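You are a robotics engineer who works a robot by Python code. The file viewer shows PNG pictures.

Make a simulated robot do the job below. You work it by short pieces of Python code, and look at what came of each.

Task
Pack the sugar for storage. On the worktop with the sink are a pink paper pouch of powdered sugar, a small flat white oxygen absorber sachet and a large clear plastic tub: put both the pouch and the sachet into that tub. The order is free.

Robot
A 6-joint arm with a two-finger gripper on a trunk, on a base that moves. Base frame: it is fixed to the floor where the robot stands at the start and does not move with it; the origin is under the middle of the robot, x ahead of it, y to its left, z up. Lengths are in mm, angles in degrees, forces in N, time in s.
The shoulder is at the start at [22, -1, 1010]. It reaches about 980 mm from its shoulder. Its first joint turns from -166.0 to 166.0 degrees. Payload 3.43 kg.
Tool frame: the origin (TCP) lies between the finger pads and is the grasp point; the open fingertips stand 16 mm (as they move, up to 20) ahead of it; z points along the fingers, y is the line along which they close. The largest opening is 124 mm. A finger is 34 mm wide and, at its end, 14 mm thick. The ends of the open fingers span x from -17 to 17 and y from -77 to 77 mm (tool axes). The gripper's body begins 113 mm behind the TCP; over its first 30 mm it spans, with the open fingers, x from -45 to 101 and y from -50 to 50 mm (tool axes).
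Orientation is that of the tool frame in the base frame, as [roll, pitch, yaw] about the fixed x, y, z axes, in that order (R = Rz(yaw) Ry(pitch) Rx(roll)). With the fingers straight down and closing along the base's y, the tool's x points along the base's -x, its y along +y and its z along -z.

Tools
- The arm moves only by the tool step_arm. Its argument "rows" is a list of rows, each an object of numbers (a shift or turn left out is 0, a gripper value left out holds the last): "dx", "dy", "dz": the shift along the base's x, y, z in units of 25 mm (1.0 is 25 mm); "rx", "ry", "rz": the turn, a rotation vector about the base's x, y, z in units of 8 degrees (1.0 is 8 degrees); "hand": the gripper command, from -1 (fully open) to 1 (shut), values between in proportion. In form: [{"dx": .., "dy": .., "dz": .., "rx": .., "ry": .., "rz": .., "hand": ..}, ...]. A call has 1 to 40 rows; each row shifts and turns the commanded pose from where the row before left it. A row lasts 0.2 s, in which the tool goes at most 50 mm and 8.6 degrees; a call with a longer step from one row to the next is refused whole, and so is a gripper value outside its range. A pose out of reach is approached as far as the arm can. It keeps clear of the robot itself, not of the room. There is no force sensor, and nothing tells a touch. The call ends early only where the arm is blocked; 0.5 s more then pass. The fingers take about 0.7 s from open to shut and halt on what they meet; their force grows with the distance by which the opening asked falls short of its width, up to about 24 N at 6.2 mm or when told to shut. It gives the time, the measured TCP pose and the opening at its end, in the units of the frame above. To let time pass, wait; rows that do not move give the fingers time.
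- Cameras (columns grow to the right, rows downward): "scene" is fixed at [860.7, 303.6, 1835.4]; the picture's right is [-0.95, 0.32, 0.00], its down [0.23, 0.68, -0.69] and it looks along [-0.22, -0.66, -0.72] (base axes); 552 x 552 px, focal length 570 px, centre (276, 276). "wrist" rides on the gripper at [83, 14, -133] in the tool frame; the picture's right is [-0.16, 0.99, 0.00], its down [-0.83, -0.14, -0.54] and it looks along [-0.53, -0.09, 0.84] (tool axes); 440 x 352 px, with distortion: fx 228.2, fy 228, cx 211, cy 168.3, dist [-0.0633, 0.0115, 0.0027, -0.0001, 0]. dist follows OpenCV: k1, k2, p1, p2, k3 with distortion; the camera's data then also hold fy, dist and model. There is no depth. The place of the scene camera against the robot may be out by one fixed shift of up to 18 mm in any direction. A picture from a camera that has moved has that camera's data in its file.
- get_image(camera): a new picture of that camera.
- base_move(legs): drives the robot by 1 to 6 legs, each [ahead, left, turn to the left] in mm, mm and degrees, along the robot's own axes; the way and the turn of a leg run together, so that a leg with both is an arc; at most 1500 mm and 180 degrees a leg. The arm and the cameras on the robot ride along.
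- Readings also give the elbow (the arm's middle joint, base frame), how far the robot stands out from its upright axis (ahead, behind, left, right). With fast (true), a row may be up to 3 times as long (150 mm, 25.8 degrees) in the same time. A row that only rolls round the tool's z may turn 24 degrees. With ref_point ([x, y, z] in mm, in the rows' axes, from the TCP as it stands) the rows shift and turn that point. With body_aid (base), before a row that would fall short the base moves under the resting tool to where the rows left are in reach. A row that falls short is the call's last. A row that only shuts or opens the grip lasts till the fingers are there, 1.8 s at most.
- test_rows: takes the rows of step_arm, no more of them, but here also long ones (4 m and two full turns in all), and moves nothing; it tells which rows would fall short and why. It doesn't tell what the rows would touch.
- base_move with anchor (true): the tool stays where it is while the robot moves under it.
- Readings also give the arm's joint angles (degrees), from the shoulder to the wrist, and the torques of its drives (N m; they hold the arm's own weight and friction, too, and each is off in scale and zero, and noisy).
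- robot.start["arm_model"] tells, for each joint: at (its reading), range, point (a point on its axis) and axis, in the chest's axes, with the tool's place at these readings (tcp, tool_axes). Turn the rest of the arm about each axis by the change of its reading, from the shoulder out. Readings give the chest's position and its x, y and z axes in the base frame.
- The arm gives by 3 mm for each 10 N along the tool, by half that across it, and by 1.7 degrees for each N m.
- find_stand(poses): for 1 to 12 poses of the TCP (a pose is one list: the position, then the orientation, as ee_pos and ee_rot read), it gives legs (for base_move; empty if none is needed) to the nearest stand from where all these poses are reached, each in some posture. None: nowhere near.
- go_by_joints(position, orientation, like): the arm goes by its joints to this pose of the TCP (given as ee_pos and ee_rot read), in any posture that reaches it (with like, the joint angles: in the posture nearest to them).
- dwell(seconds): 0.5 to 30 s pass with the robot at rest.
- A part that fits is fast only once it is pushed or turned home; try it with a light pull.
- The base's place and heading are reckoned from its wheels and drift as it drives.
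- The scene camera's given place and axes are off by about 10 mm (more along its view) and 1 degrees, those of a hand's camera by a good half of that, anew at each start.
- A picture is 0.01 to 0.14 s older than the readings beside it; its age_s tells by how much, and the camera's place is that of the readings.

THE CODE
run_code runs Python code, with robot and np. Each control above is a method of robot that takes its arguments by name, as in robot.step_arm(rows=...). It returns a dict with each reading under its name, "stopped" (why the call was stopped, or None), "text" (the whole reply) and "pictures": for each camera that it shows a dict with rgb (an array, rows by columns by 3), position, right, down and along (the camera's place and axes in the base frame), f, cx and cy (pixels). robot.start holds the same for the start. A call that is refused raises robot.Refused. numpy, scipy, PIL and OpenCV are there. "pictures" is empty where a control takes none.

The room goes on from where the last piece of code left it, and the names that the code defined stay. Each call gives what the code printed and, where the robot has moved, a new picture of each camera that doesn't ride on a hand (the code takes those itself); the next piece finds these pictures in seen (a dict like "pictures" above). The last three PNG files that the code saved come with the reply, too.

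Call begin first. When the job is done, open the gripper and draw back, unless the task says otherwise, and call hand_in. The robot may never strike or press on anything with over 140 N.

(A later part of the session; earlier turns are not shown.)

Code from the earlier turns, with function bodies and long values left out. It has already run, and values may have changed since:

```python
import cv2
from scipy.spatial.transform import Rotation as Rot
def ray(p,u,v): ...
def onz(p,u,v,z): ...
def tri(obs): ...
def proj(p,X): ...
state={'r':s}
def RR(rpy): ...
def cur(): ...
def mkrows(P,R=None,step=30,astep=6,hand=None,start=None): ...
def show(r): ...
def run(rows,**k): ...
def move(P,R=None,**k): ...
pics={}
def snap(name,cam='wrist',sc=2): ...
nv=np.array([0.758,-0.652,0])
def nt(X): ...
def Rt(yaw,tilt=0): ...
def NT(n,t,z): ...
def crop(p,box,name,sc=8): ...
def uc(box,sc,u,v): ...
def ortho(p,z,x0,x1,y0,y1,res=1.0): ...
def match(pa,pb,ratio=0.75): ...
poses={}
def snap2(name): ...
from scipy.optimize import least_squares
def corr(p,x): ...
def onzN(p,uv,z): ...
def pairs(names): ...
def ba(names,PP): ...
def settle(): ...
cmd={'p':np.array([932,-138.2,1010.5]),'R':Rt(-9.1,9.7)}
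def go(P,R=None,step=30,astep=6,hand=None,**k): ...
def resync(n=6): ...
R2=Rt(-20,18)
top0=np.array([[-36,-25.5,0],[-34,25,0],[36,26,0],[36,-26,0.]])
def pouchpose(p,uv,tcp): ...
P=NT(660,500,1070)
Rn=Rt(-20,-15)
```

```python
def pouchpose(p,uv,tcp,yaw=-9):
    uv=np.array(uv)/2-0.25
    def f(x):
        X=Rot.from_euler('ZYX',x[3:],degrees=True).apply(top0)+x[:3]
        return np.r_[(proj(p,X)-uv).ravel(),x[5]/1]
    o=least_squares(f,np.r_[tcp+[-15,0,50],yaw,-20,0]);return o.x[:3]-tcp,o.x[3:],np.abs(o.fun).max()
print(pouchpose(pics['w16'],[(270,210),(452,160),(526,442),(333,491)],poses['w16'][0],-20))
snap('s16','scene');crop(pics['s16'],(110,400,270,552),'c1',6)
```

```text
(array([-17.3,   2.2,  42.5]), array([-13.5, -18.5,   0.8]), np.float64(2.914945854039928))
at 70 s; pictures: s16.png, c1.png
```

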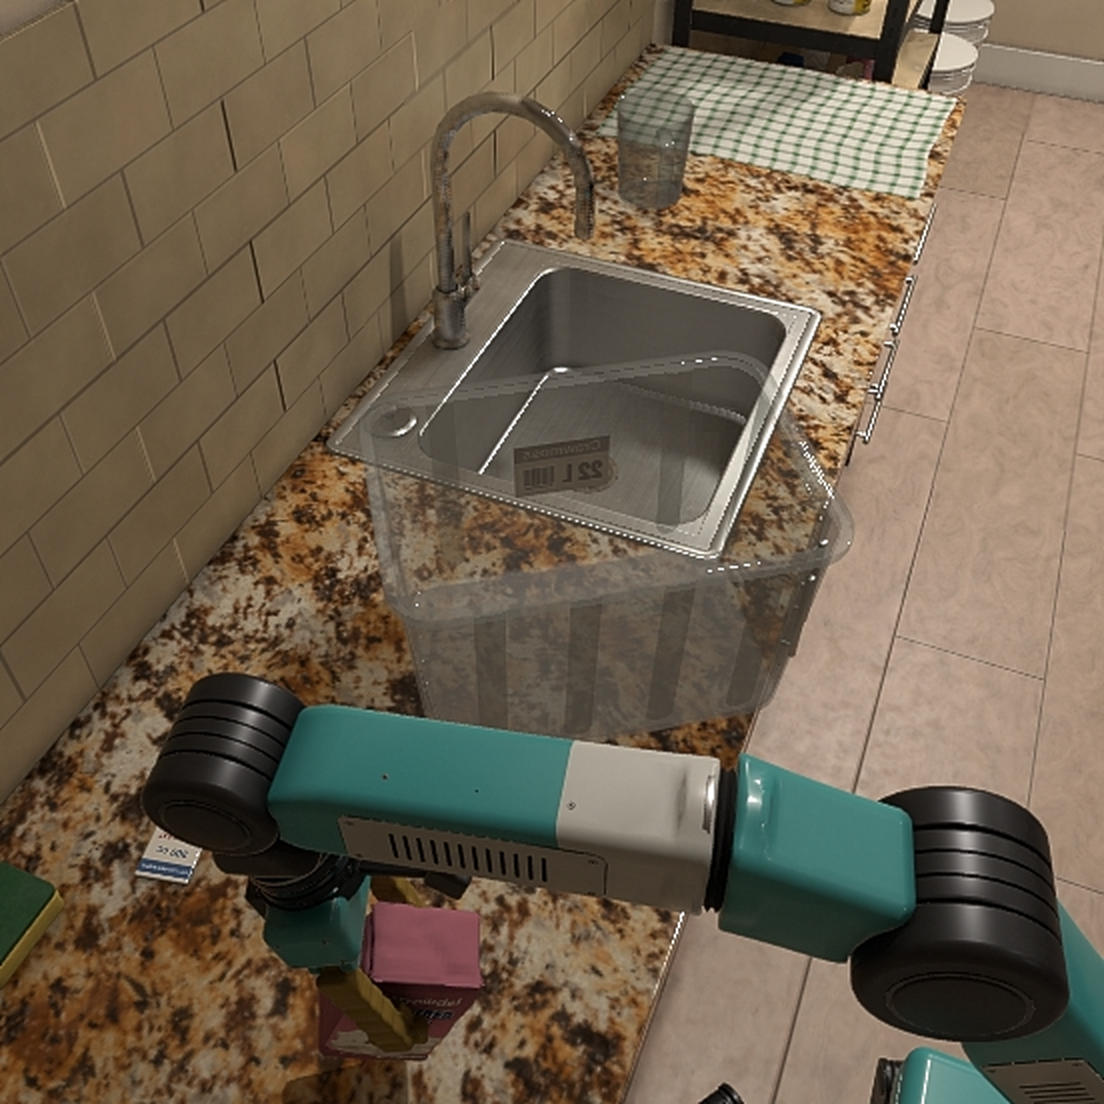

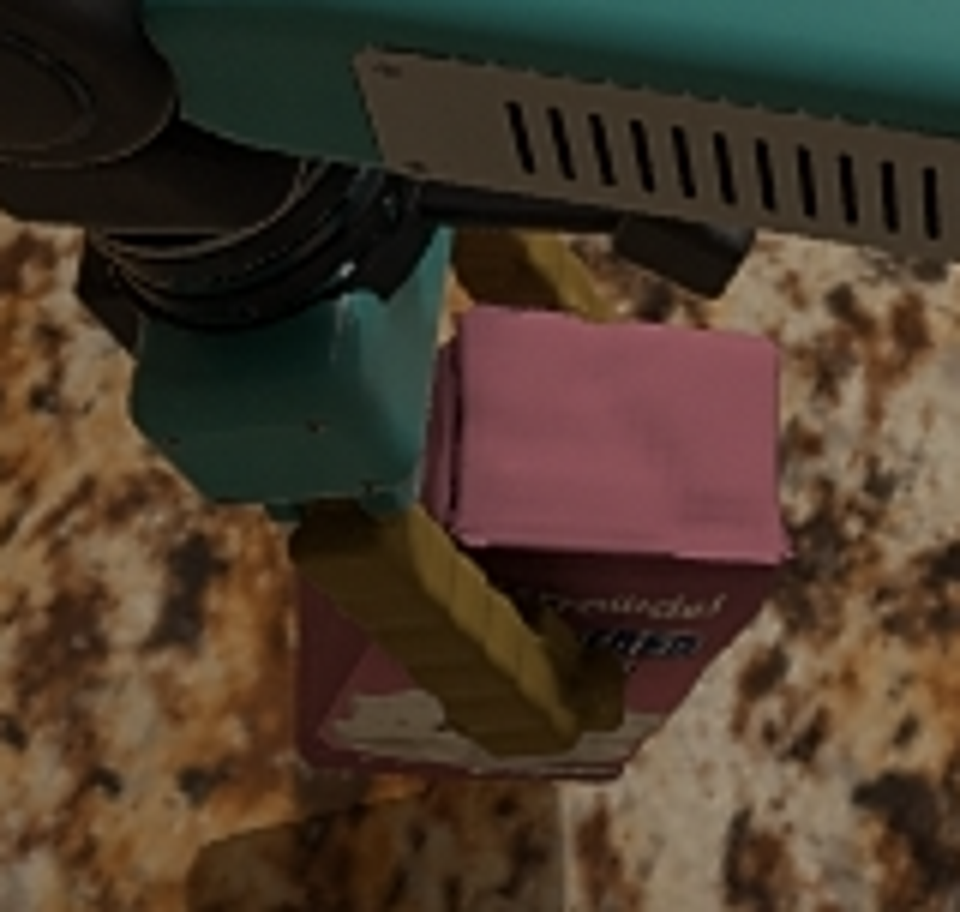

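```python
P=NT(610,450,1305);Rn=Rt(-30,12)
print(robot.test_rows(rows=mkrows(P,Rn,start=(cmd['p'],cmd['R'])))['text'])
go(NT(630,470,1180),Rt(-30,-2),step=15,astep=3);snap2('w17')
go(P,Rn,step=15,astep=3);snap2('w18');show(state['r'])
```

```text
every row is in reach
t 71.7 pos [786.9, -54.0, 1179.8] rot [-179.9, -2.8, 150.4] w 58.0 stopped None
  q [-7.1, 13.4, 0.0, 65.8, -0.3, 103.3, -4.1] tau [4.3, -12.14, -0.09, -8.48, -0.56, -1.24, 0.04] elbow [488.3, 147.4, 1329.3]
t 74.7 pos [758.0, -55.1, 1303.6] rot [179.9, 12.1, 150.0] w 57.4 stopped None
  q [-4.3, 7.6, 0.0, 53.2, 1.4, 107.1, -6.2] tau [-1.94, -9.76, -0.04, -5.84, 0.03, 0.24, -0.01] elbow [459.9, 162.4, 1339.1]
t 75.2 pos [760.8, -60.7, 1302.8] rot [180.0, 11.6, 149.5] w 57.4 stopped None
  q [-3.6, 8.4, 0.0, 52.0, 1.5, 107.7, -6.4] tau [-4.35, -16.12, 0.02, -8.67, 0.99, -0.09, -0.02] elbow [462.3, 156.7, 1340.6]
at 75 s; pictures: scene, w17.png, w18.png
```

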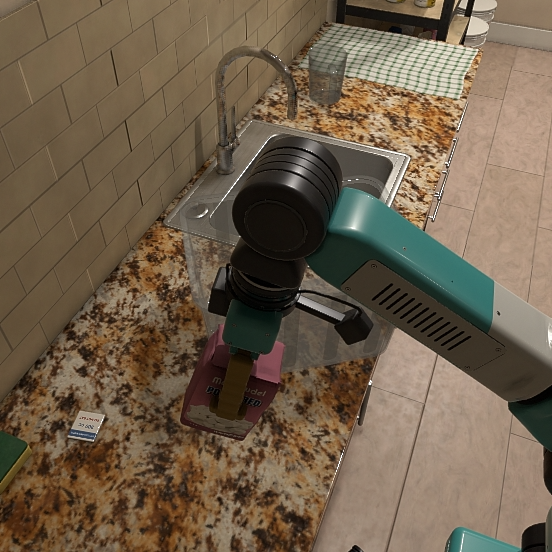

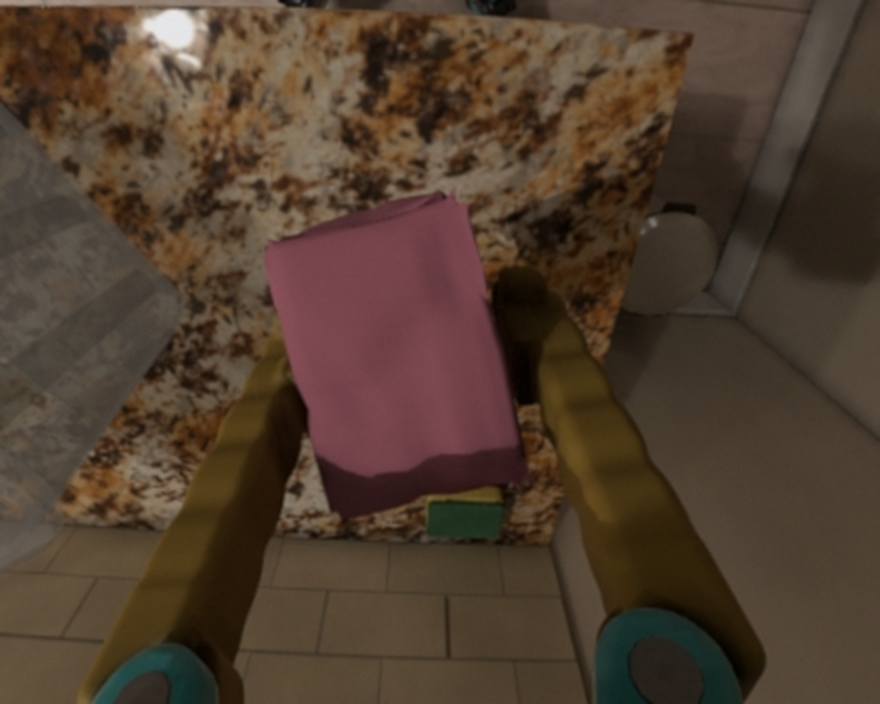

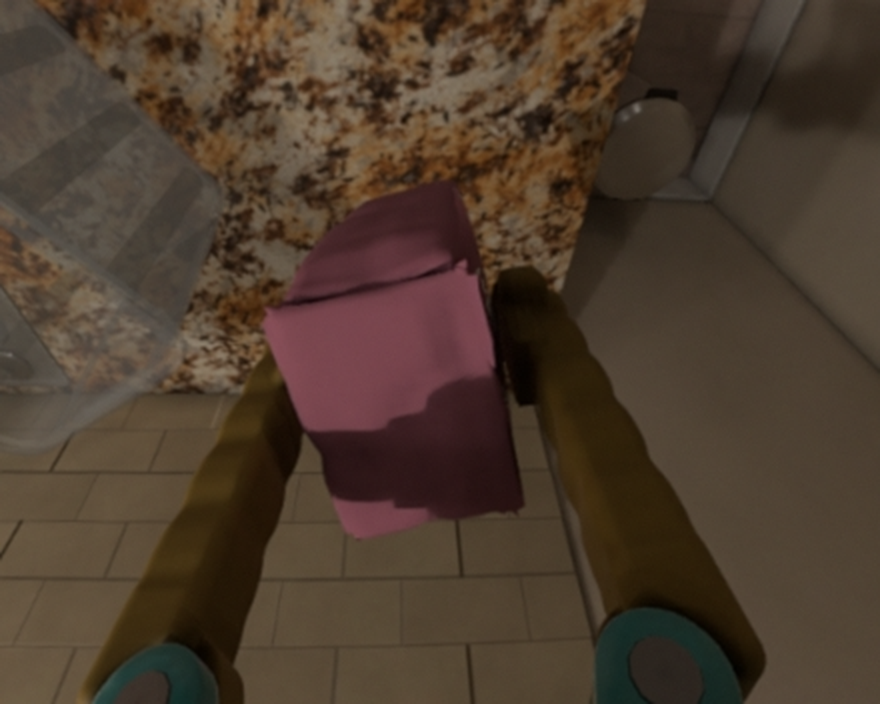

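```python
print(pouchpose(pics['w17'],[(266,245),(458,196),(526,478),(343,519)],poses['w17'][0],-25))
print(pouchpose(pics['w18'],[(263,316),(472,263),(523,509),(355,540)],poses['w18'][0],-25))
print(onz(pics['w18'],172/2,352/2,1165),onz(pics['w18'],222/2,195/2,920))
print(tri([(pics['w18'],178/2,358/2),(pics['w8'],100/2,412/2)]))
print(tri([(pics['w18'],178/2,358/2),(pics['w4'],116/2,492/2)]))
print(tri([(pics['w18'],178/2,358/2),(pics['w7'],348/2,660/2)]))
```

```text
(array([-17.7,   6. ,  40.6]), array([-22.8, -26. ,   0.3]), np.float64(3.373615814161951))
(array([-14.1,   3.3,  44.4]), array([-24.4, -23.8,  -1.5]), np.float64(2.8544645782222346))
[ 748.3 -302.  1165. ] [ 722.6 -316.2  920. ]
(array([ 760.1, -319.7, 1153.8]), [1.3, 1.3])
(array([ 761.5, -309.4, 1155.4]), [6.3, 6.3])
(array([ 771.6, -383.9, 1096.5]), [5.7, 5.7])
at 75 s; pictures: none, as the robot has not moved
```

```python
go(cmd['p']+[0,0,12],Rt(-30,13),step=10)
def bmove(legs):
    r0=[settle() for _ in range(3)]
    r=robot.base_move(legs=legs);state['r']=r;show(r);print(r['robot x, y, heading'])
    P,R=resync(6);cmd['p'],cmd['R']=P,R;return r
bmove([[0,-400,0]]);snap2('w19');print(nt(cmd['p']))
```

```text
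t 76.3 pos [750.5, -60.8, 1317.3] rot [-179.7, 13.3, 149.7] w 57.4 stopped None
  q [-3.9, 8.6, 0.0, 49.9, 1.3, 108.4, -6.1] tau [-1.1, -9.83, 0.04, -9.16, 0.43, -2.62, 0.03] elbow [456.5, 155.4, 1338.4]
t 86.2 pos [500.7, -351.8, 1319.6] rot [-179.7, 13.3, 150.4] w 40.4 stopped None
  q [-3.9, 8.6, 0.0, 49.7, 1.4, 108.6, -6.3] tau [1.93, -10.85, -0.11, -6.02, 0.2, -0.12, 0.0] elbow [207.4, -139.8, 1337.5]
[118.8, -73.4, -40.6]
mean [ 502.2 -352.4 1319.6] [-179.5   13.3  150.4] cmd [ 756.   -56.6 1317. ] [180.  13. 150.]
[ 610.5   60.3 1319.6]
at 90 s; pictures: scene, w19.png
```

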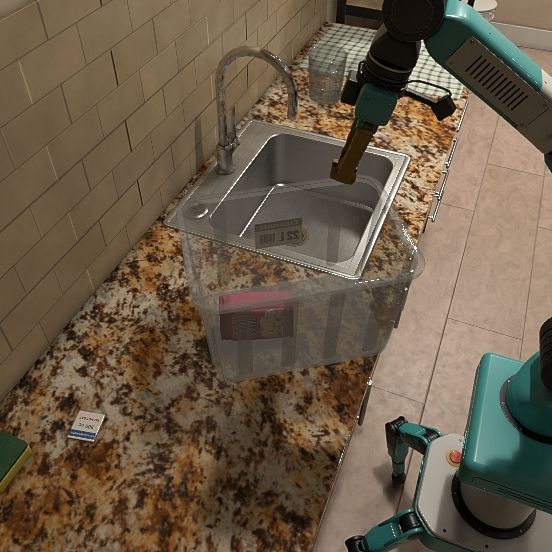

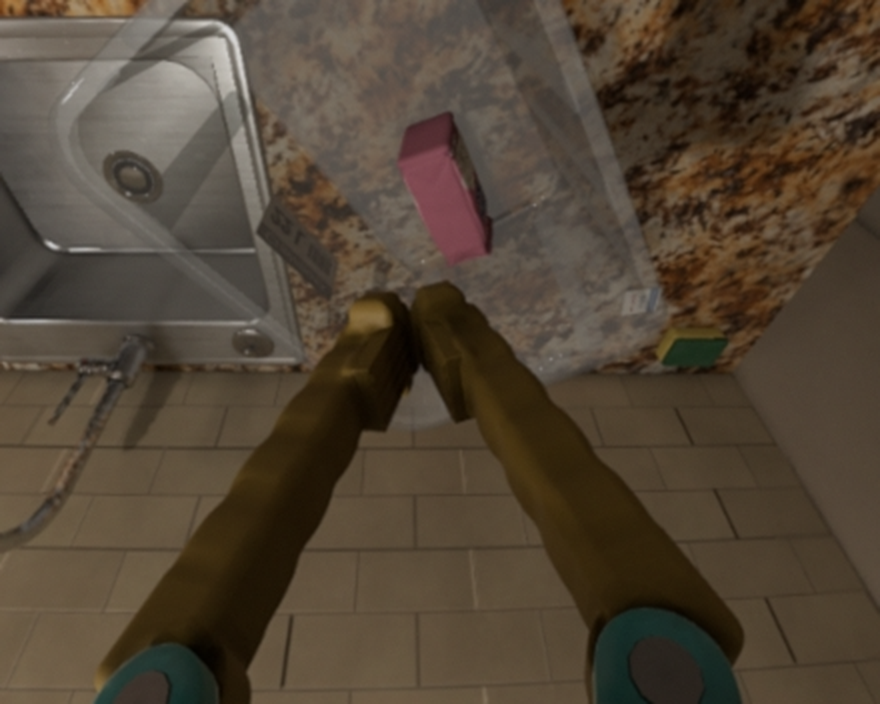

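```python
run([{'hand':-1}])
crop(pics['w19'],(170,30,280,150),'c1',7)
go(NT(640,40,1260),Rt(-10,3));snap2('w20')
snap('s20','scene');crop(pics['s20'],(160,160,440,400),'c2',4)
```

```text
t 92.9 pos [500.4, -355.4, 1318.6] rot [-179.8, 13.3, 150.6] w 124.2 stopped None
  q [-3.4, 9.1, 0.0, 48.8, 1.6, 108.9, -7.0] tau [-4.66, -11.5, 0.3, -8.34, 0.39, -1.96, 0.05] elbow [207.5, -142.1, 1337.2]
t 94.2 pos [510.8, -386.6, 1260.4] rot [-180.0, 3.3, 169.7] w 124.2 stopped None
  q [-0.9, 17.9, 0.0, 46.2, 1.8, 113.0, -28.5] tau [-2.91, -8.42, 0.16, -3.29, 0.08, -0.17, 0.03] elbow [243.9, -174.8, 1322.2]
at 95 s; pictures: scene, w20.png, s20.png, c2.png
```

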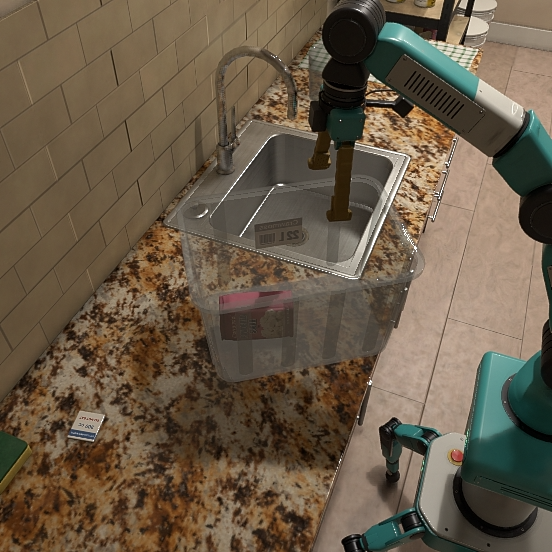

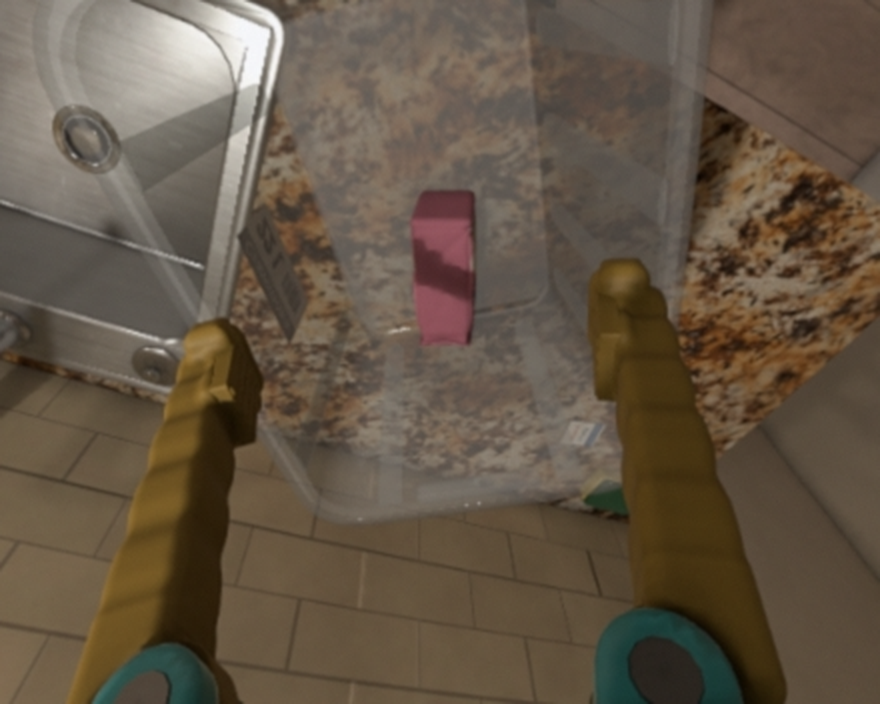

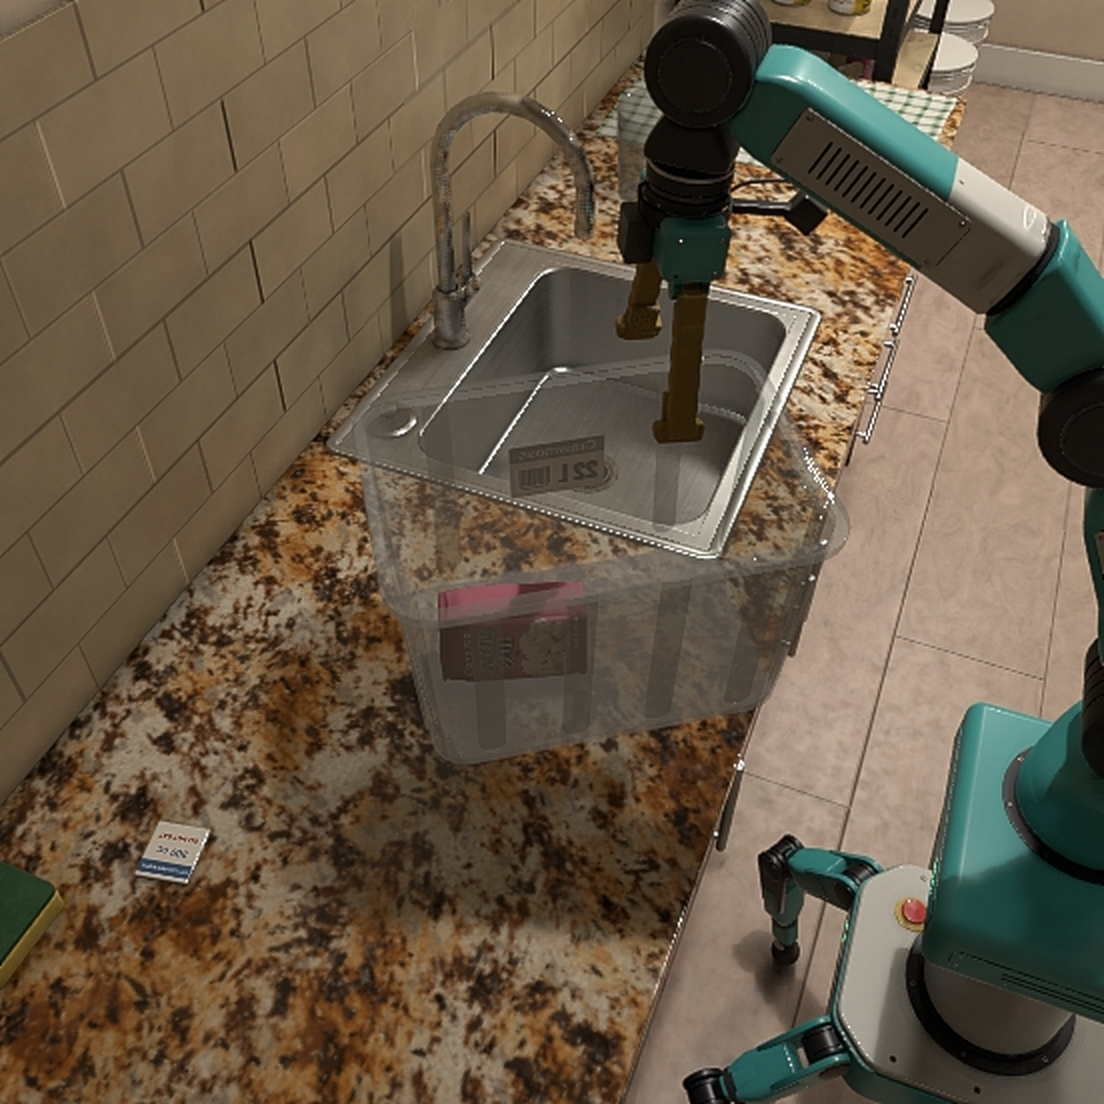

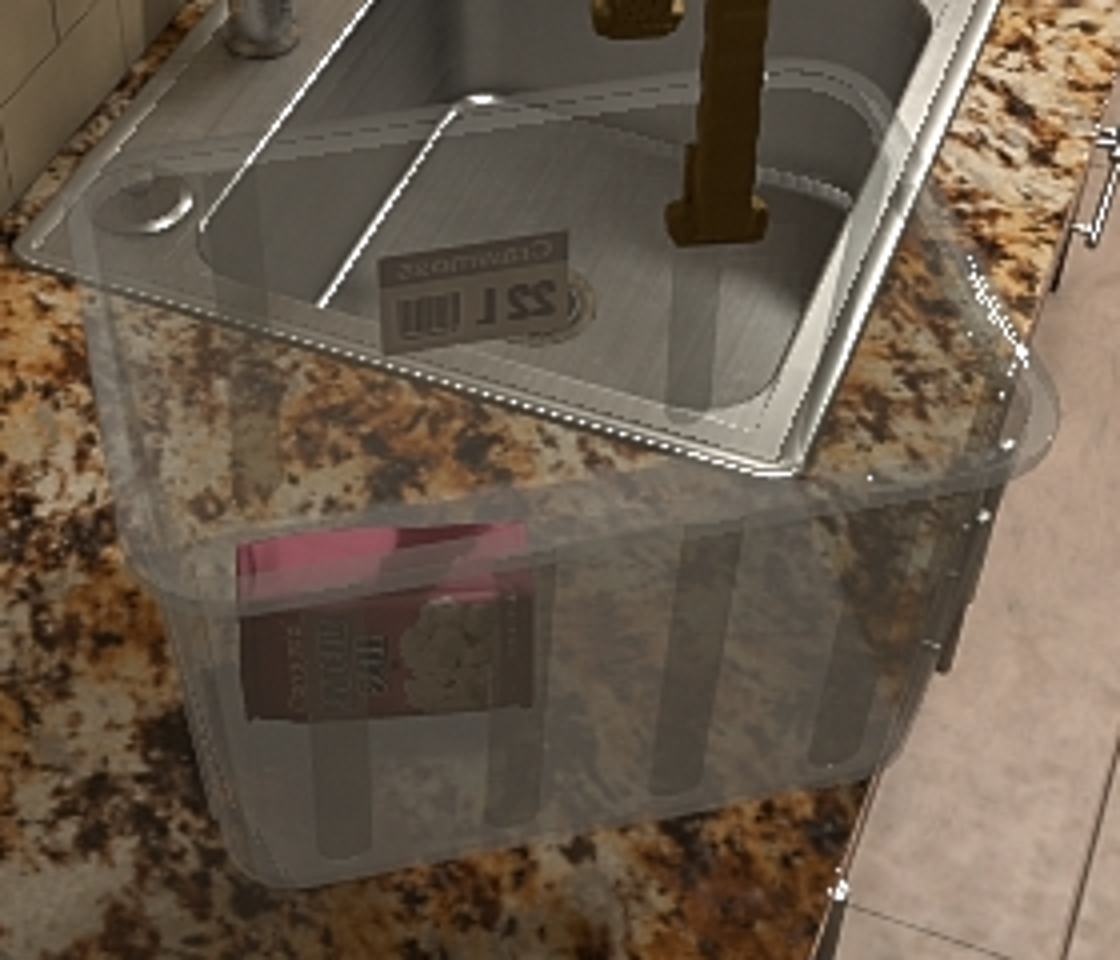

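```python
W19=pics['w19'];W20=pics['w20']
M=match(W19,W20);g=M[(abs(M[:,2]-900)<60)&(M[:,3]<8)];print(len(g),np.percentile(g[:,2],[25,50,75]))
for n,(u,v,z) in dict(bfl=(372,340,922),bfr=(550,302,922),bR=(527,5,922),bL=(283,95,922),pn=(447,191,922),pf=(446,344,995),rfl=(325,522,1158),rl=(200,345,1158),rl2=(70,130,1158),rnl=(33,30,1158),rr=(712,5,1158),rr2=(680,310,1158),rf=(560,500,1158),sach=(583,434,922)).items():
    X=onz(W20,u/2,v/2,z);print(n,X,nt(X))
for n,(u,v,z) in dict(rnl=(50,125,1158),rn=(150,5,1158),rfr=(670,325,1158),rr=(562,5,1158),sach=(641,302,922)).items():
    X=onz(W19,u/2,v/2,z);print(n,X,nt(X))
print(nt(np.r_[state['r']['robot x, y, heading'][:2],0]))
```

```text
278 [918.8 920.9 924.4]
bfl [ 722.2 -527.7  922. ] [891.5  70.8 922. ]
bfr [ 741.8 -304.3  922. ] [760.7 253.  922. ]
bR [ 439.6 -267.9  922. ] [507.9  83.5 922. ]
bL [ 434.3 -497.   922. ] [653.2 -93.6 922. ]
pn [ 572.2 -381.3  922. ] [682.4  84.  922. ]
pf [ 706.7 -429.   995. ] [815.4 135.6 995. ]
rfl [ 739.9 -561.2 1158. ] [ 926.7   57.  1158. ]
rl [ 536.2 -548.5 1158. ] [ 764.1  -66.2 1158. ]
rl2 [ 403.7 -533.2 1158. ] [ 653.6 -140.9 1158. ]
rnl [ 364.4 -518.9 1158. ] [ 614.5 -155.7 1158. ]
rr [ 453.9 -239.2 1158. ] [ 500.   114.6 1158. ]
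rr2 [ 611.8 -257.7 1158. ] [ 631.7  203.6 1158. ]
rf [ 779.9 -358.9 1158. ] [ 825.2  236.5 1158. ]
sach [ 991.5 -296.6  922. ] [944.9 421.6 922. ]
rnl [ 353.5 -505.  1158. ] [ 597.2 -152.4 1158. ]
rn [ 361.8 -406.3 1158. ] [ 539.2  -72.1 1158. ]
rfr [ 764.3 -282.  1158. ] [ 763.2  284.6 1158. ]
rr [ 493.7 -249.  1158. ] [ 536.6  133.2 1158. ]
sach [ 989.1 -298.9  922. ] [944.6 418.3 922. ]
[137.8  16.3   0. ]
at 95 s; pictures: none, as the robot has not moved
```

```python
go(NT(520,40,1270),Rt(-41,5))
bmove([[0,445,0]]);print(nt(cmd['p']),nt(np.r_[state['r']['robot x, y, heading'][:2],0]))
go(NT(500,480,1150),Rt(-41,-12));snap2('w21');print(state['r']['text'])
```

```text
t 96.4 pos [418.7, -308.2, 1269.0] rot [179.9, 5.2, 138.9] w 123.7 stopped None
  q [-3.6, -7.4, 0.0, 75.5, -0.2, 106.7, 3.9] tau [1.07, -12.51, 0.23, -11.37, 0.02, -0.57, 0.06] elbow [130.4, -87.5, 1347.7]
t 106.1 pos [700.6, 26.5, 1269.0] rot [179.8, 4.8, 139.7] w 123.6 stopped None
  q [-2.7, -6.6, 0.0, 74.6, 0.0, 107.2, 3.0] tau [0.34, -9.93, 0.08, -8.85, -0.09, -0.41, 0.09] elbow [416.4, 245.9, 1349.8]
[402.2, 253.9, -40.0]
mean [ 701.9   25.5 1269. ] [179.8   4.9 139.6] cmd [ 420.4 -308.8 1270. ] [180.   5. 139.]
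[ 515.4  476.9 1269. ] [134.7 455.6   0. ]
t 111.7 pos [693.7, 40.0, 1149.9] rot [179.9, -12.4, 138.9] w 124.1 stopped None
  q [-2.5, -3.5, 0.0, 91.4, 0.9, 104.6, 3.8] tau [2.32, -11.68, 0.11, -8.66, -0.11, 0.29, 0.05] elbow [432.6, 237.6, 1351.9]
time_s: 112.2
ee_pos: [689.5, 40.1, 1149.1]
ee_rot: [179.9, -12.2, 139.0]
width: 123.7
joint angles: [-2.8, -3.3, 0.0, 91.0, 0.9, 104.6, 4.0]
joint torques: [1.96, -13.62, 0.27, -13.7, 0.01, 0.3, 0.05]
elbow: [429.7, 231.6, 1349.0]
robot x, y, heading: [400.2, 259.2, -40.1]
stands out: [464.0, 331.0, 377.0, 369.0]
chest position: [396.8, 256.5, 1010.4]
chest axes: [[0.7675, -0.6411, 0.0011], [0.6411, 0.7675, 0.0008], [-0.0014, 0.0001, 1.0]]
at 112 s; pictures: scene, w21.png
```

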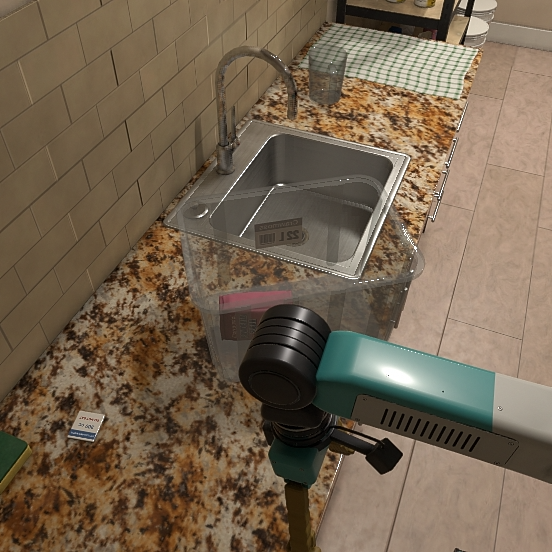

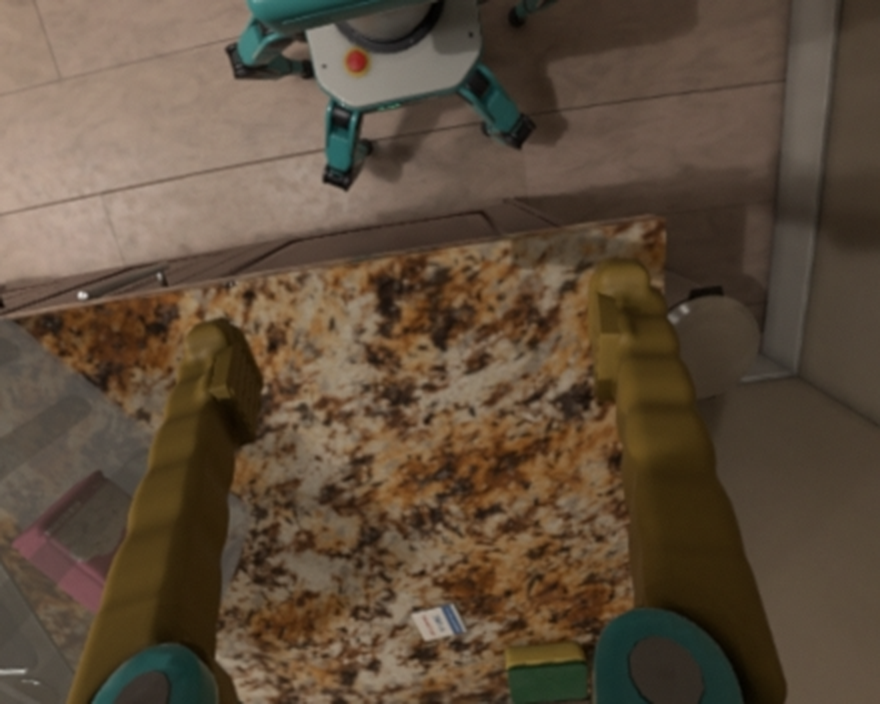

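```python
W=pics['w21']
for n,(u,v,z) in dict(knee=(345,190,300),knee2=(520,148,300),knee_lo=(345,190,200),door=(400,219,100),door2=(485,210,100),e0=(20,317,921),e1=(665,219,921),sach=(439,621,923),h=(83,296,780)).items():
    X=onz(W,u/2,v/2,z);print(n,X,nt(X))
S=onz(W,439/2,621/2,923)
for sh in (0,30,45):
  for th in (10,13,16,19,22,25):
    P=S-nv*sh;P[2]=942
    print(sh,th,robot.test_rows(rows=mkrows(P,Rt(-29,th),start=(cmd['p'],cmd['R'])))['text'][:110])
```

```text
knee [531.7 -71.8 300. ] [449.9 292.3 300. ]
knee2 [757.1 224.4 300. ] [427.6 663.7 300. ]
knee_lo [519.1 -87.5 200. ] [450.6 272.1 200. ]
door [659.8 -70.5 100. ] [546.1 376.8 100. ]
door2 [811.7  86.4 100. ] [558.9 594.7 100. ]
e0 [ 436.2 -259.   921. ] [499.5  88.1 921. ]
e1 [821.  175.1 921. ] [508.2 668.  921. ]
sach [ 977.4 -288.9  923. ] [929.2 418.2 923. ]
h [ 409.8 -305.1  780. ] [509.6  35.9 780. ]
0 10 would fall short: row 16, 17 (row 16: the arm is stretched; short by 28.0 mm and 1.0 degrees; no clear posture
0 13 would fall short: row 16, 17 (row 16: the arm is stretched; short by 3.0 mm and 0.0 degrees; no clear posture 
0 16 would fall short: row 17 (row 17: the arm is stretched; short by 8.0 mm and 0.0 degrees; no clear posture reac
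0 19 every row is in reach
0 22 every row is in reach
0 25 every row is in reach
30 10 would fall short: row 16 (row 16: the arm is stretched; short by 3.0 mm and 0.0 degrees; no clear posture reac
30 13 every row is in reach
30 16 every row is in reach
30 19 every row is in reach
30 22 every row is in reach
30 25 every row is in reach
45 10 every row is in reach
45 13 every row is in reach
45 16 every row is in reach
45 19 every row is in reach
45 22 every row is in reach
45 25 every row is in reach
at 112 s; pictures: scene
```

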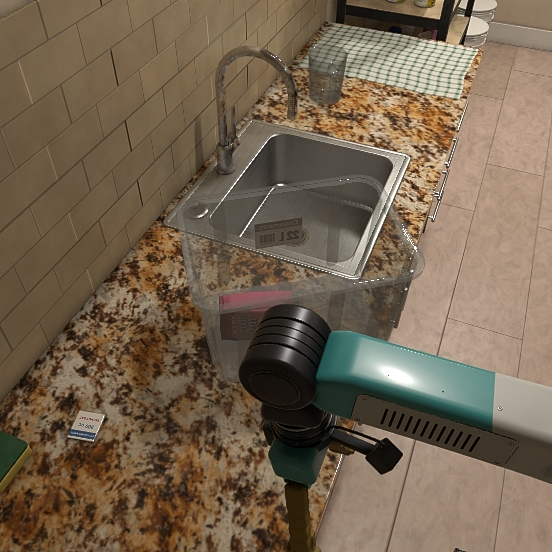

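```python
bmove([[45,0,0]]);print(nt(np.r_[state['r']['robot x, y, heading'][:2],0]))
Rs=Rt(-29,15)
go(NT(800,450,1080),Rs);snap2('w22')
```

```text
t 115.8 pos [727.1, 3.3, 1152.8] rot [179.7, -12.1, 138.9] w 123.8 stopped None
  q [-2.6, -3.0, 0.0, 90.3, 1.0, 104.8, 3.8] tau [0.05, -1.15, 0.03, 0.04, 0.05, 0.27, 0.02] elbow [468.8, 200.3, 1349.6]
[436.1, 226.0, -40.1]
mean [ 727.1    5.7 1152.8] [179.8 -12.  139. ] cmd [ 692.2   37.9 1150. ] [180. -12. 139.]
[178.  453.7   0. ]
t 121.2 pos [898.4, -182.9, 1079.2] rot [-180.0, 15.3, 150.7] w 123.8 stopped None
  q [2.8, 19.0, 0.0, 74.8, 3.7, 71.4, -14.4] tau [4.39, -13.19, 0.08, -6.5, -0.16, -0.06, 0.03] elbow [554.9, 113.9, 1317.3]
at 122 s; pictures: scene, w22.png
```

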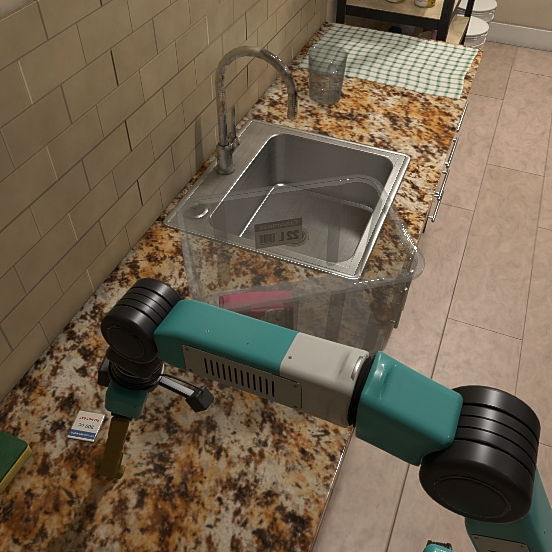

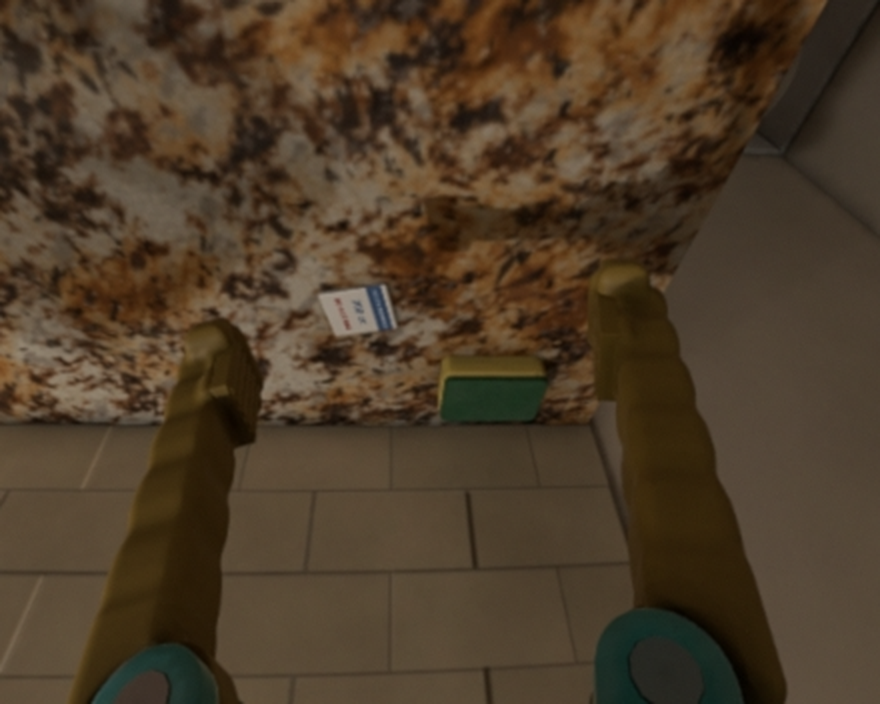

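```python
def hw(w): return float(1-2*w/124)
W=pics['w22']
c=np.array([onz(W,u/2-.25,v/2-.25,923) for u,v in [(318,293),(387,283),(397,329),(334,337)]]);print(c,c.mean(0))
d=(c[3]-c[0]+c[2]-c[1])/2;e=(c[1]-c[0]+c[2]-c[3])/2
print(np.linalg.norm(d),np.degrees(np.arctan2(d[1],d[0])),np.linalg.norm(e),np.degrees(np.arctan2(e[1],e[0]))-90)
S=c.mean(0)
go([S[0]-8,S[1]+4,990],Rs,hand=hw(85));snap2('w23');show(state['r'])
```

```text
[[ 951.5 -307.8  923. ]
 [ 978.2 -261.3  923. ]
 [1020.9 -288.1  923. ]
 [ 993.6 -334.4  923. ]] [ 986.  -297.9  923. ]
50.1277931605162 -32.178851833975855 53.658000608445846 -30.183363008530158
t 124.1 pos [977.9, -297.2, 987.2] rot [179.9, 14.8, 150.8] w 84.7 stopped None
  q [5.1, 51.5, 0.0, 36.8, 4.2, 77.4, -16.5] tau [-2.15, -30.06, 0.16, -9.33, 0.19, -1.07, 0.04] elbow [653.2, 8.3, 1190.1]
t 124.6 pos [973.5, -295.2, 992.6] rot [-179.9, 15.6, 150.8] w 84.7 stopped None
  q [5.2, 52.7, 0.0, 34.4, 4.1, 78.1, -16.1] tau [2.33, -10.73, 0.08, -1.33, 0.05, 0.22, 0.0] elbow [651.0, 5.2, 1185.6]
at 125 s; pictures: scene, w23.png
```

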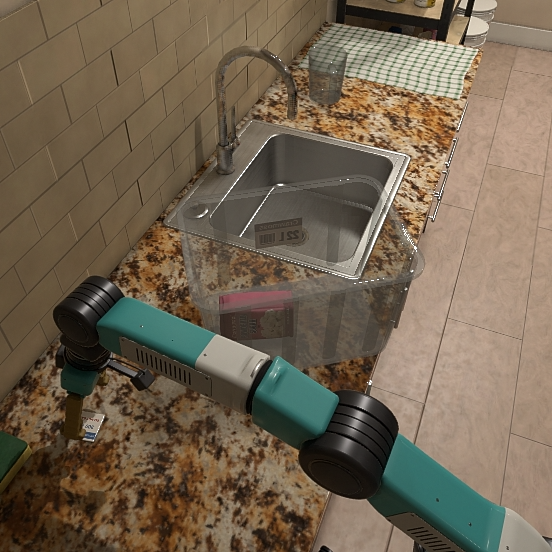

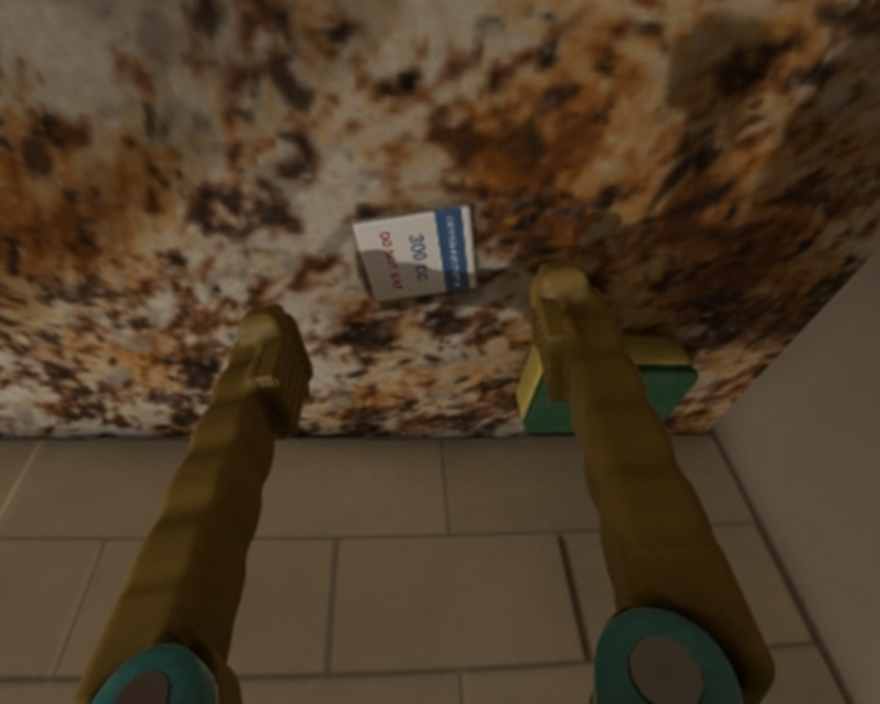

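```python
c0=np.array([(354,223),(470,204),(476,288),(374,301)])/2-.25
ref=pics['w23']
def track(p):
    M=match(ref,p) if False else None
    ga=cv2.cvtColor(ref['rgb'],cv2.COLOR_RGB2GRAY);gb=cv2.cvtColor(p['rgb'],cv2.COLOR_RGB2GRAY)
    t=ga[100:155,172:242];m=cv2.matchTemplate(gb,t,cv2.TM_CCOEFF_NORMED);_,sc,_,l=cv2.minMaxLoc(m)
    return c0+np.array(l)-[172,100],sc
out=[];zs=[]
for i in range(8):
    r=settle();p=robot.get_image(camera='wrist')['pictures']['wrist']
    uv,sc=track(p);c=onzN(p,uv,924)
    M=match(pics['w22'],p);g=M[(abs(M[:,2]-920)<40)&(M[:,3]<8)]
    d=(c[3]-c[0]+c[2]-c[1])/2;e=(c[1]-c[0]+c[2]-c[3])/2
    out.append([*c.mean(0)[:2],np.linalg.norm(d),np.linalg.norm(e),np.degrees(np.arctan2(e[1],e[0]))-90,np.median(g[:,2]),*r['ee_pos']])
out=np.array(out);print(out);print(out.mean(0),cmd['p'])
crop(p,(165,90,255,165),'c1',10)
```

```text
[[ 988.7 -299.    44.7   50.   -30.6  909.8  984.7 -295.   989.8]
 [ 986.4 -296.8   46.5   50.8  -30.   917.7  979.  -288.1  988. ]
 [ 985.7 -303.    46.7   51.1  -30.   907.   975.8 -292.6  989.7]
 [ 986.2 -297.3   46.1   50.7  -29.9  915.5  978.2 -291.6  989.2]
 [ 988.  -298.9   45.3   50.5  -29.9  911.9  982.  -293.3  989.7]
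 [ 987.9 -297.8   46.4   51.2  -29.8  911.6  982.3 -285.7  990.3]
 [ 989.9 -301.    47.1   51.3  -30.   905.2  977.4 -294.9  991. ]
 [ 987.4 -298.4   45.5   50.3  -30.   911.5  979.2 -293.3  988.6]]
[ 987.5 -299.    46.    50.7  -30.   911.3  979.8 -291.8  989.5] [ 978.  -293.9  990. ]
at 129 s; pictures: scene, c1.png
```

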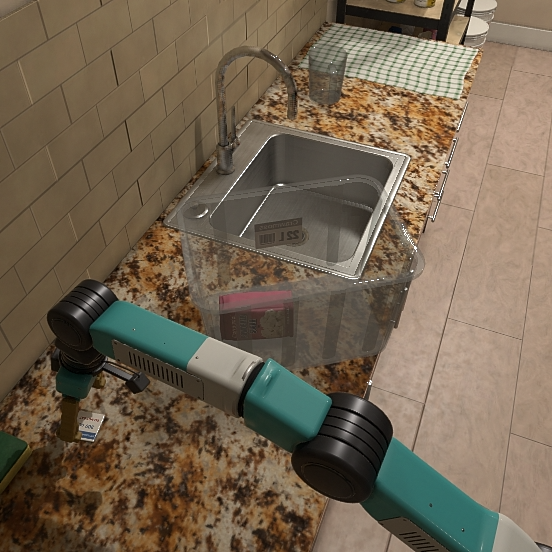

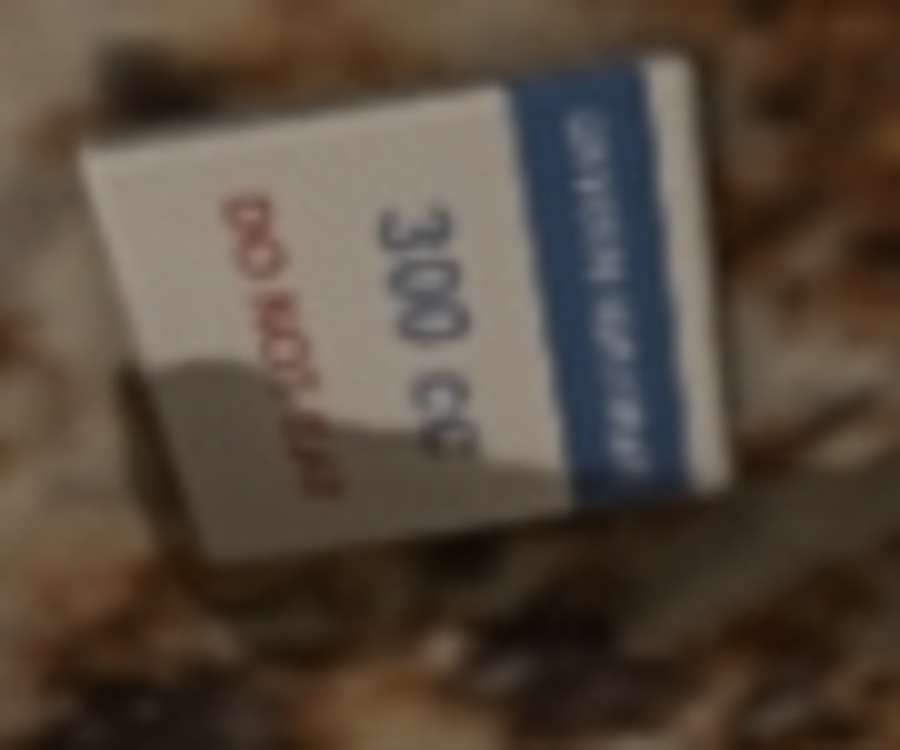

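```python
Rs=Rt(-30,15)
go([992,-301.5,953],Rs,step=10);snap2('w24');show(state['r'])
def stat(n=6):
    rs=[settle() for _ in range(n)]
    P=np.array([r['ee_pos'] for r in rs]);T=np.array([r['joint torques'] for r in rs])
    print('cmd',cmd['p'],'mean',P.mean(0),'sd',P.std(0),'rot',np.mean([r['ee_rot'][1] for r in rs]).round(1),'tau',T.mean(0)[[1,3,5]],'w',rs[-1]['width']);return P.mean(0),T.mean(0)
stat(8)
```

```text
t 132.2 pos [1003.1, -295.7, 953.4] rot [-179.9, 14.8, 150.0] w 84.7 stopped None
  q [5.0, 58.9, 0.0, 29.0, 4.1, 77.7, -15.6] tau [1.45, -20.94, 0.23, -2.23, -0.27, 0.33, 0.04] elbow [673.6, 7.7, 1150.5]
t 132.7 pos [986.6, -303.7, 953.1] rot [179.8, 14.9, 150.0] w 84.7 stopped None
  q [5.3, 61.1, 0.0, 24.9, 4.1, 79.9, -15.7] tau [-2.1, -21.74, 0.05, -6.7, 0.22, -1.09, 0.06] elbow [668.7, -2.9, 1142.5]
cmd [ 992.  -301.5  953. ] mean [ 992.6 -302.2  952.9] sd [4.6 3.4 1.3] rot 14.9 tau [-19.9  -6.8  -0.2] w 84.7
at 137 s; pictures: scene, w24.png
```

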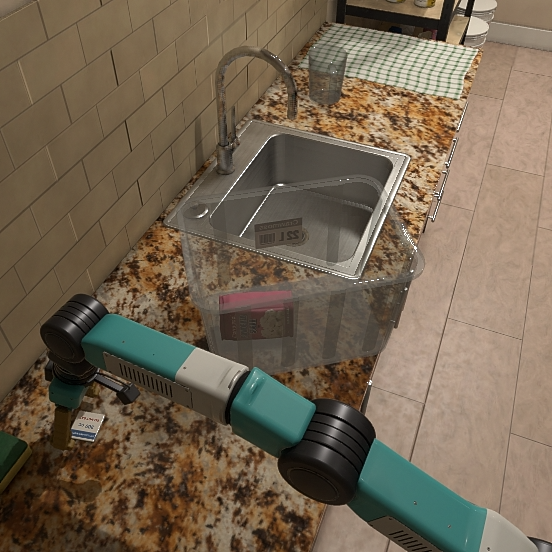

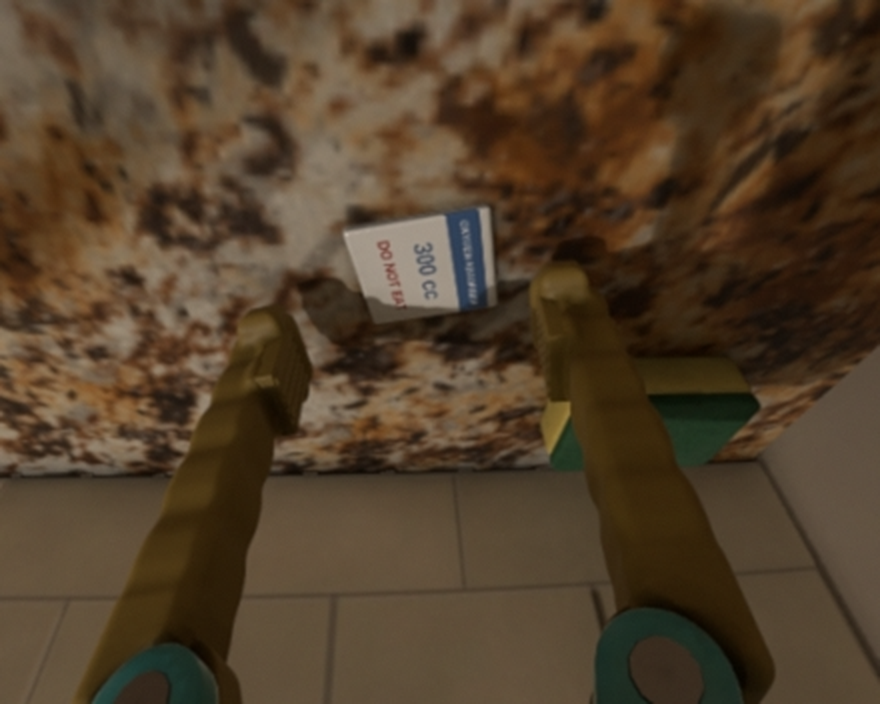

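```python
for z in (946,943,940,937):
    robot.step_arm(rows=mkrows([992,-301.5,z],Rs,start=(cmd['p'],cmd['R'])));cmd['p']=np.array([992,-301.5,z],float)
    P,T=stat(8)
    if P[2]-z>1.8: break
snap2('w25')
```

```text
cmd [ 992.  -301.5  946. ] mean [ 993.2 -299.   945.8] sd [5.  5.2 1.9] rot 14.8 tau [-20.6  -8.1  -1. ] w 84.7
cmd [ 992.  -301.5  943. ] mean [ 993.5 -300.6  942.3] sd [2.8 4.  1.1] rot 14.9 tau [-22.1  -8.   -0.5] w 84.7
cmd [ 992.  -301.5  940. ] mean [ 992.2 -303.1  938.3] sd [1.8 3.1 1.3] rot 14.8 tau [-20.2  -7.7  -0.5] w 84.7
cmd [ 992.  -301.5  937. ] mean [ 993.1 -301.5  935.2] sd [3.  4.3 1.6] rot 14.9 tau [-21.   -7.9  -0.5] w 84.7
at 160 s; pictures: scene, w25.png
```

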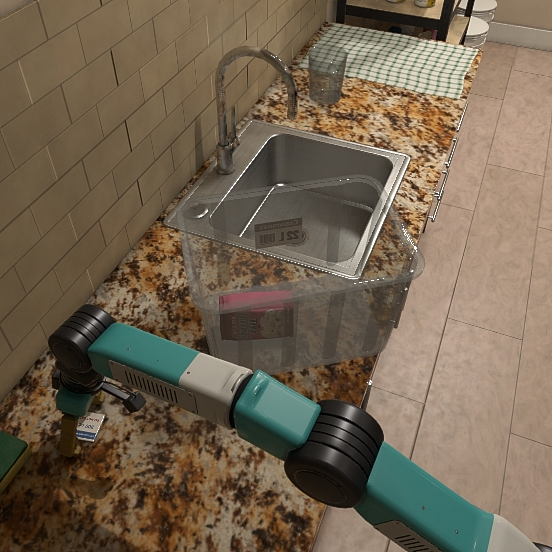

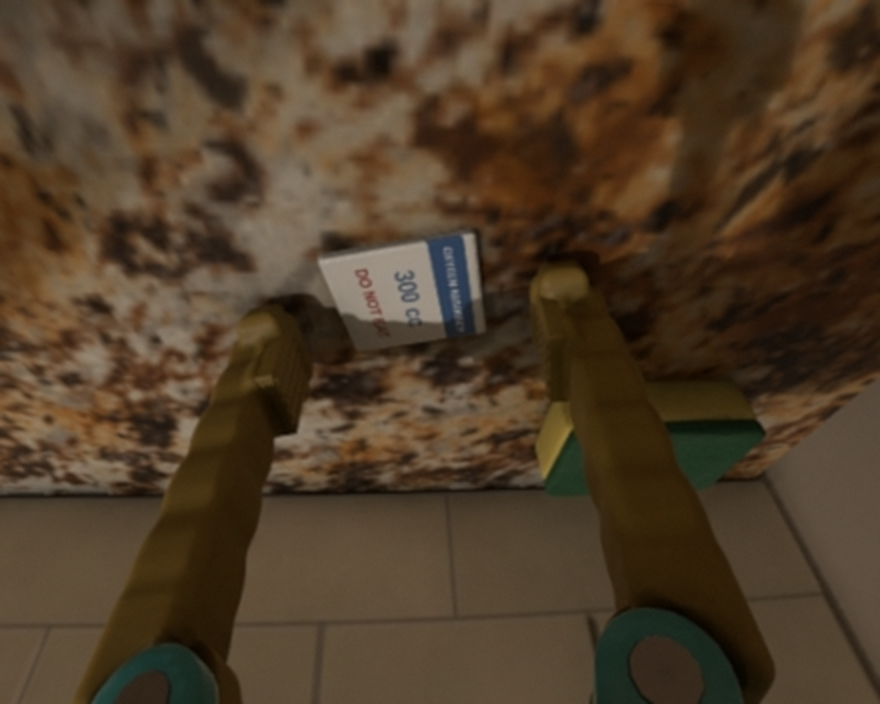

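```python
for z in (934,931.5,929,926.5):
    robot.step_arm(rows=mkrows([992,-301.5,z],Rs,start=(cmd['p'],cmd['R'])));cmd['p']=np.array([992,-301.5,z],float)
    P,T=stat(8)
    if P[2]-z>0.5 or T[1]>-17: break
snap2('w26')
```

```text
cmd [ 992.  -301.5  934. ] mean [ 992.8 -301.1  933.6] sd [5.  3.8 1.4] rot 14.9 tau [-22.5  -8.5  -0.6] w 84.7
cmd [ 992.  -301.5  931.5] mean [ 991.6 -299.1  932.2] sd [3.5 4.3 0.9] rot 14.9 tau [-18.3  -6.8  -0.7] w 84.8
at 172 s; pictures: scene, w26.png
```

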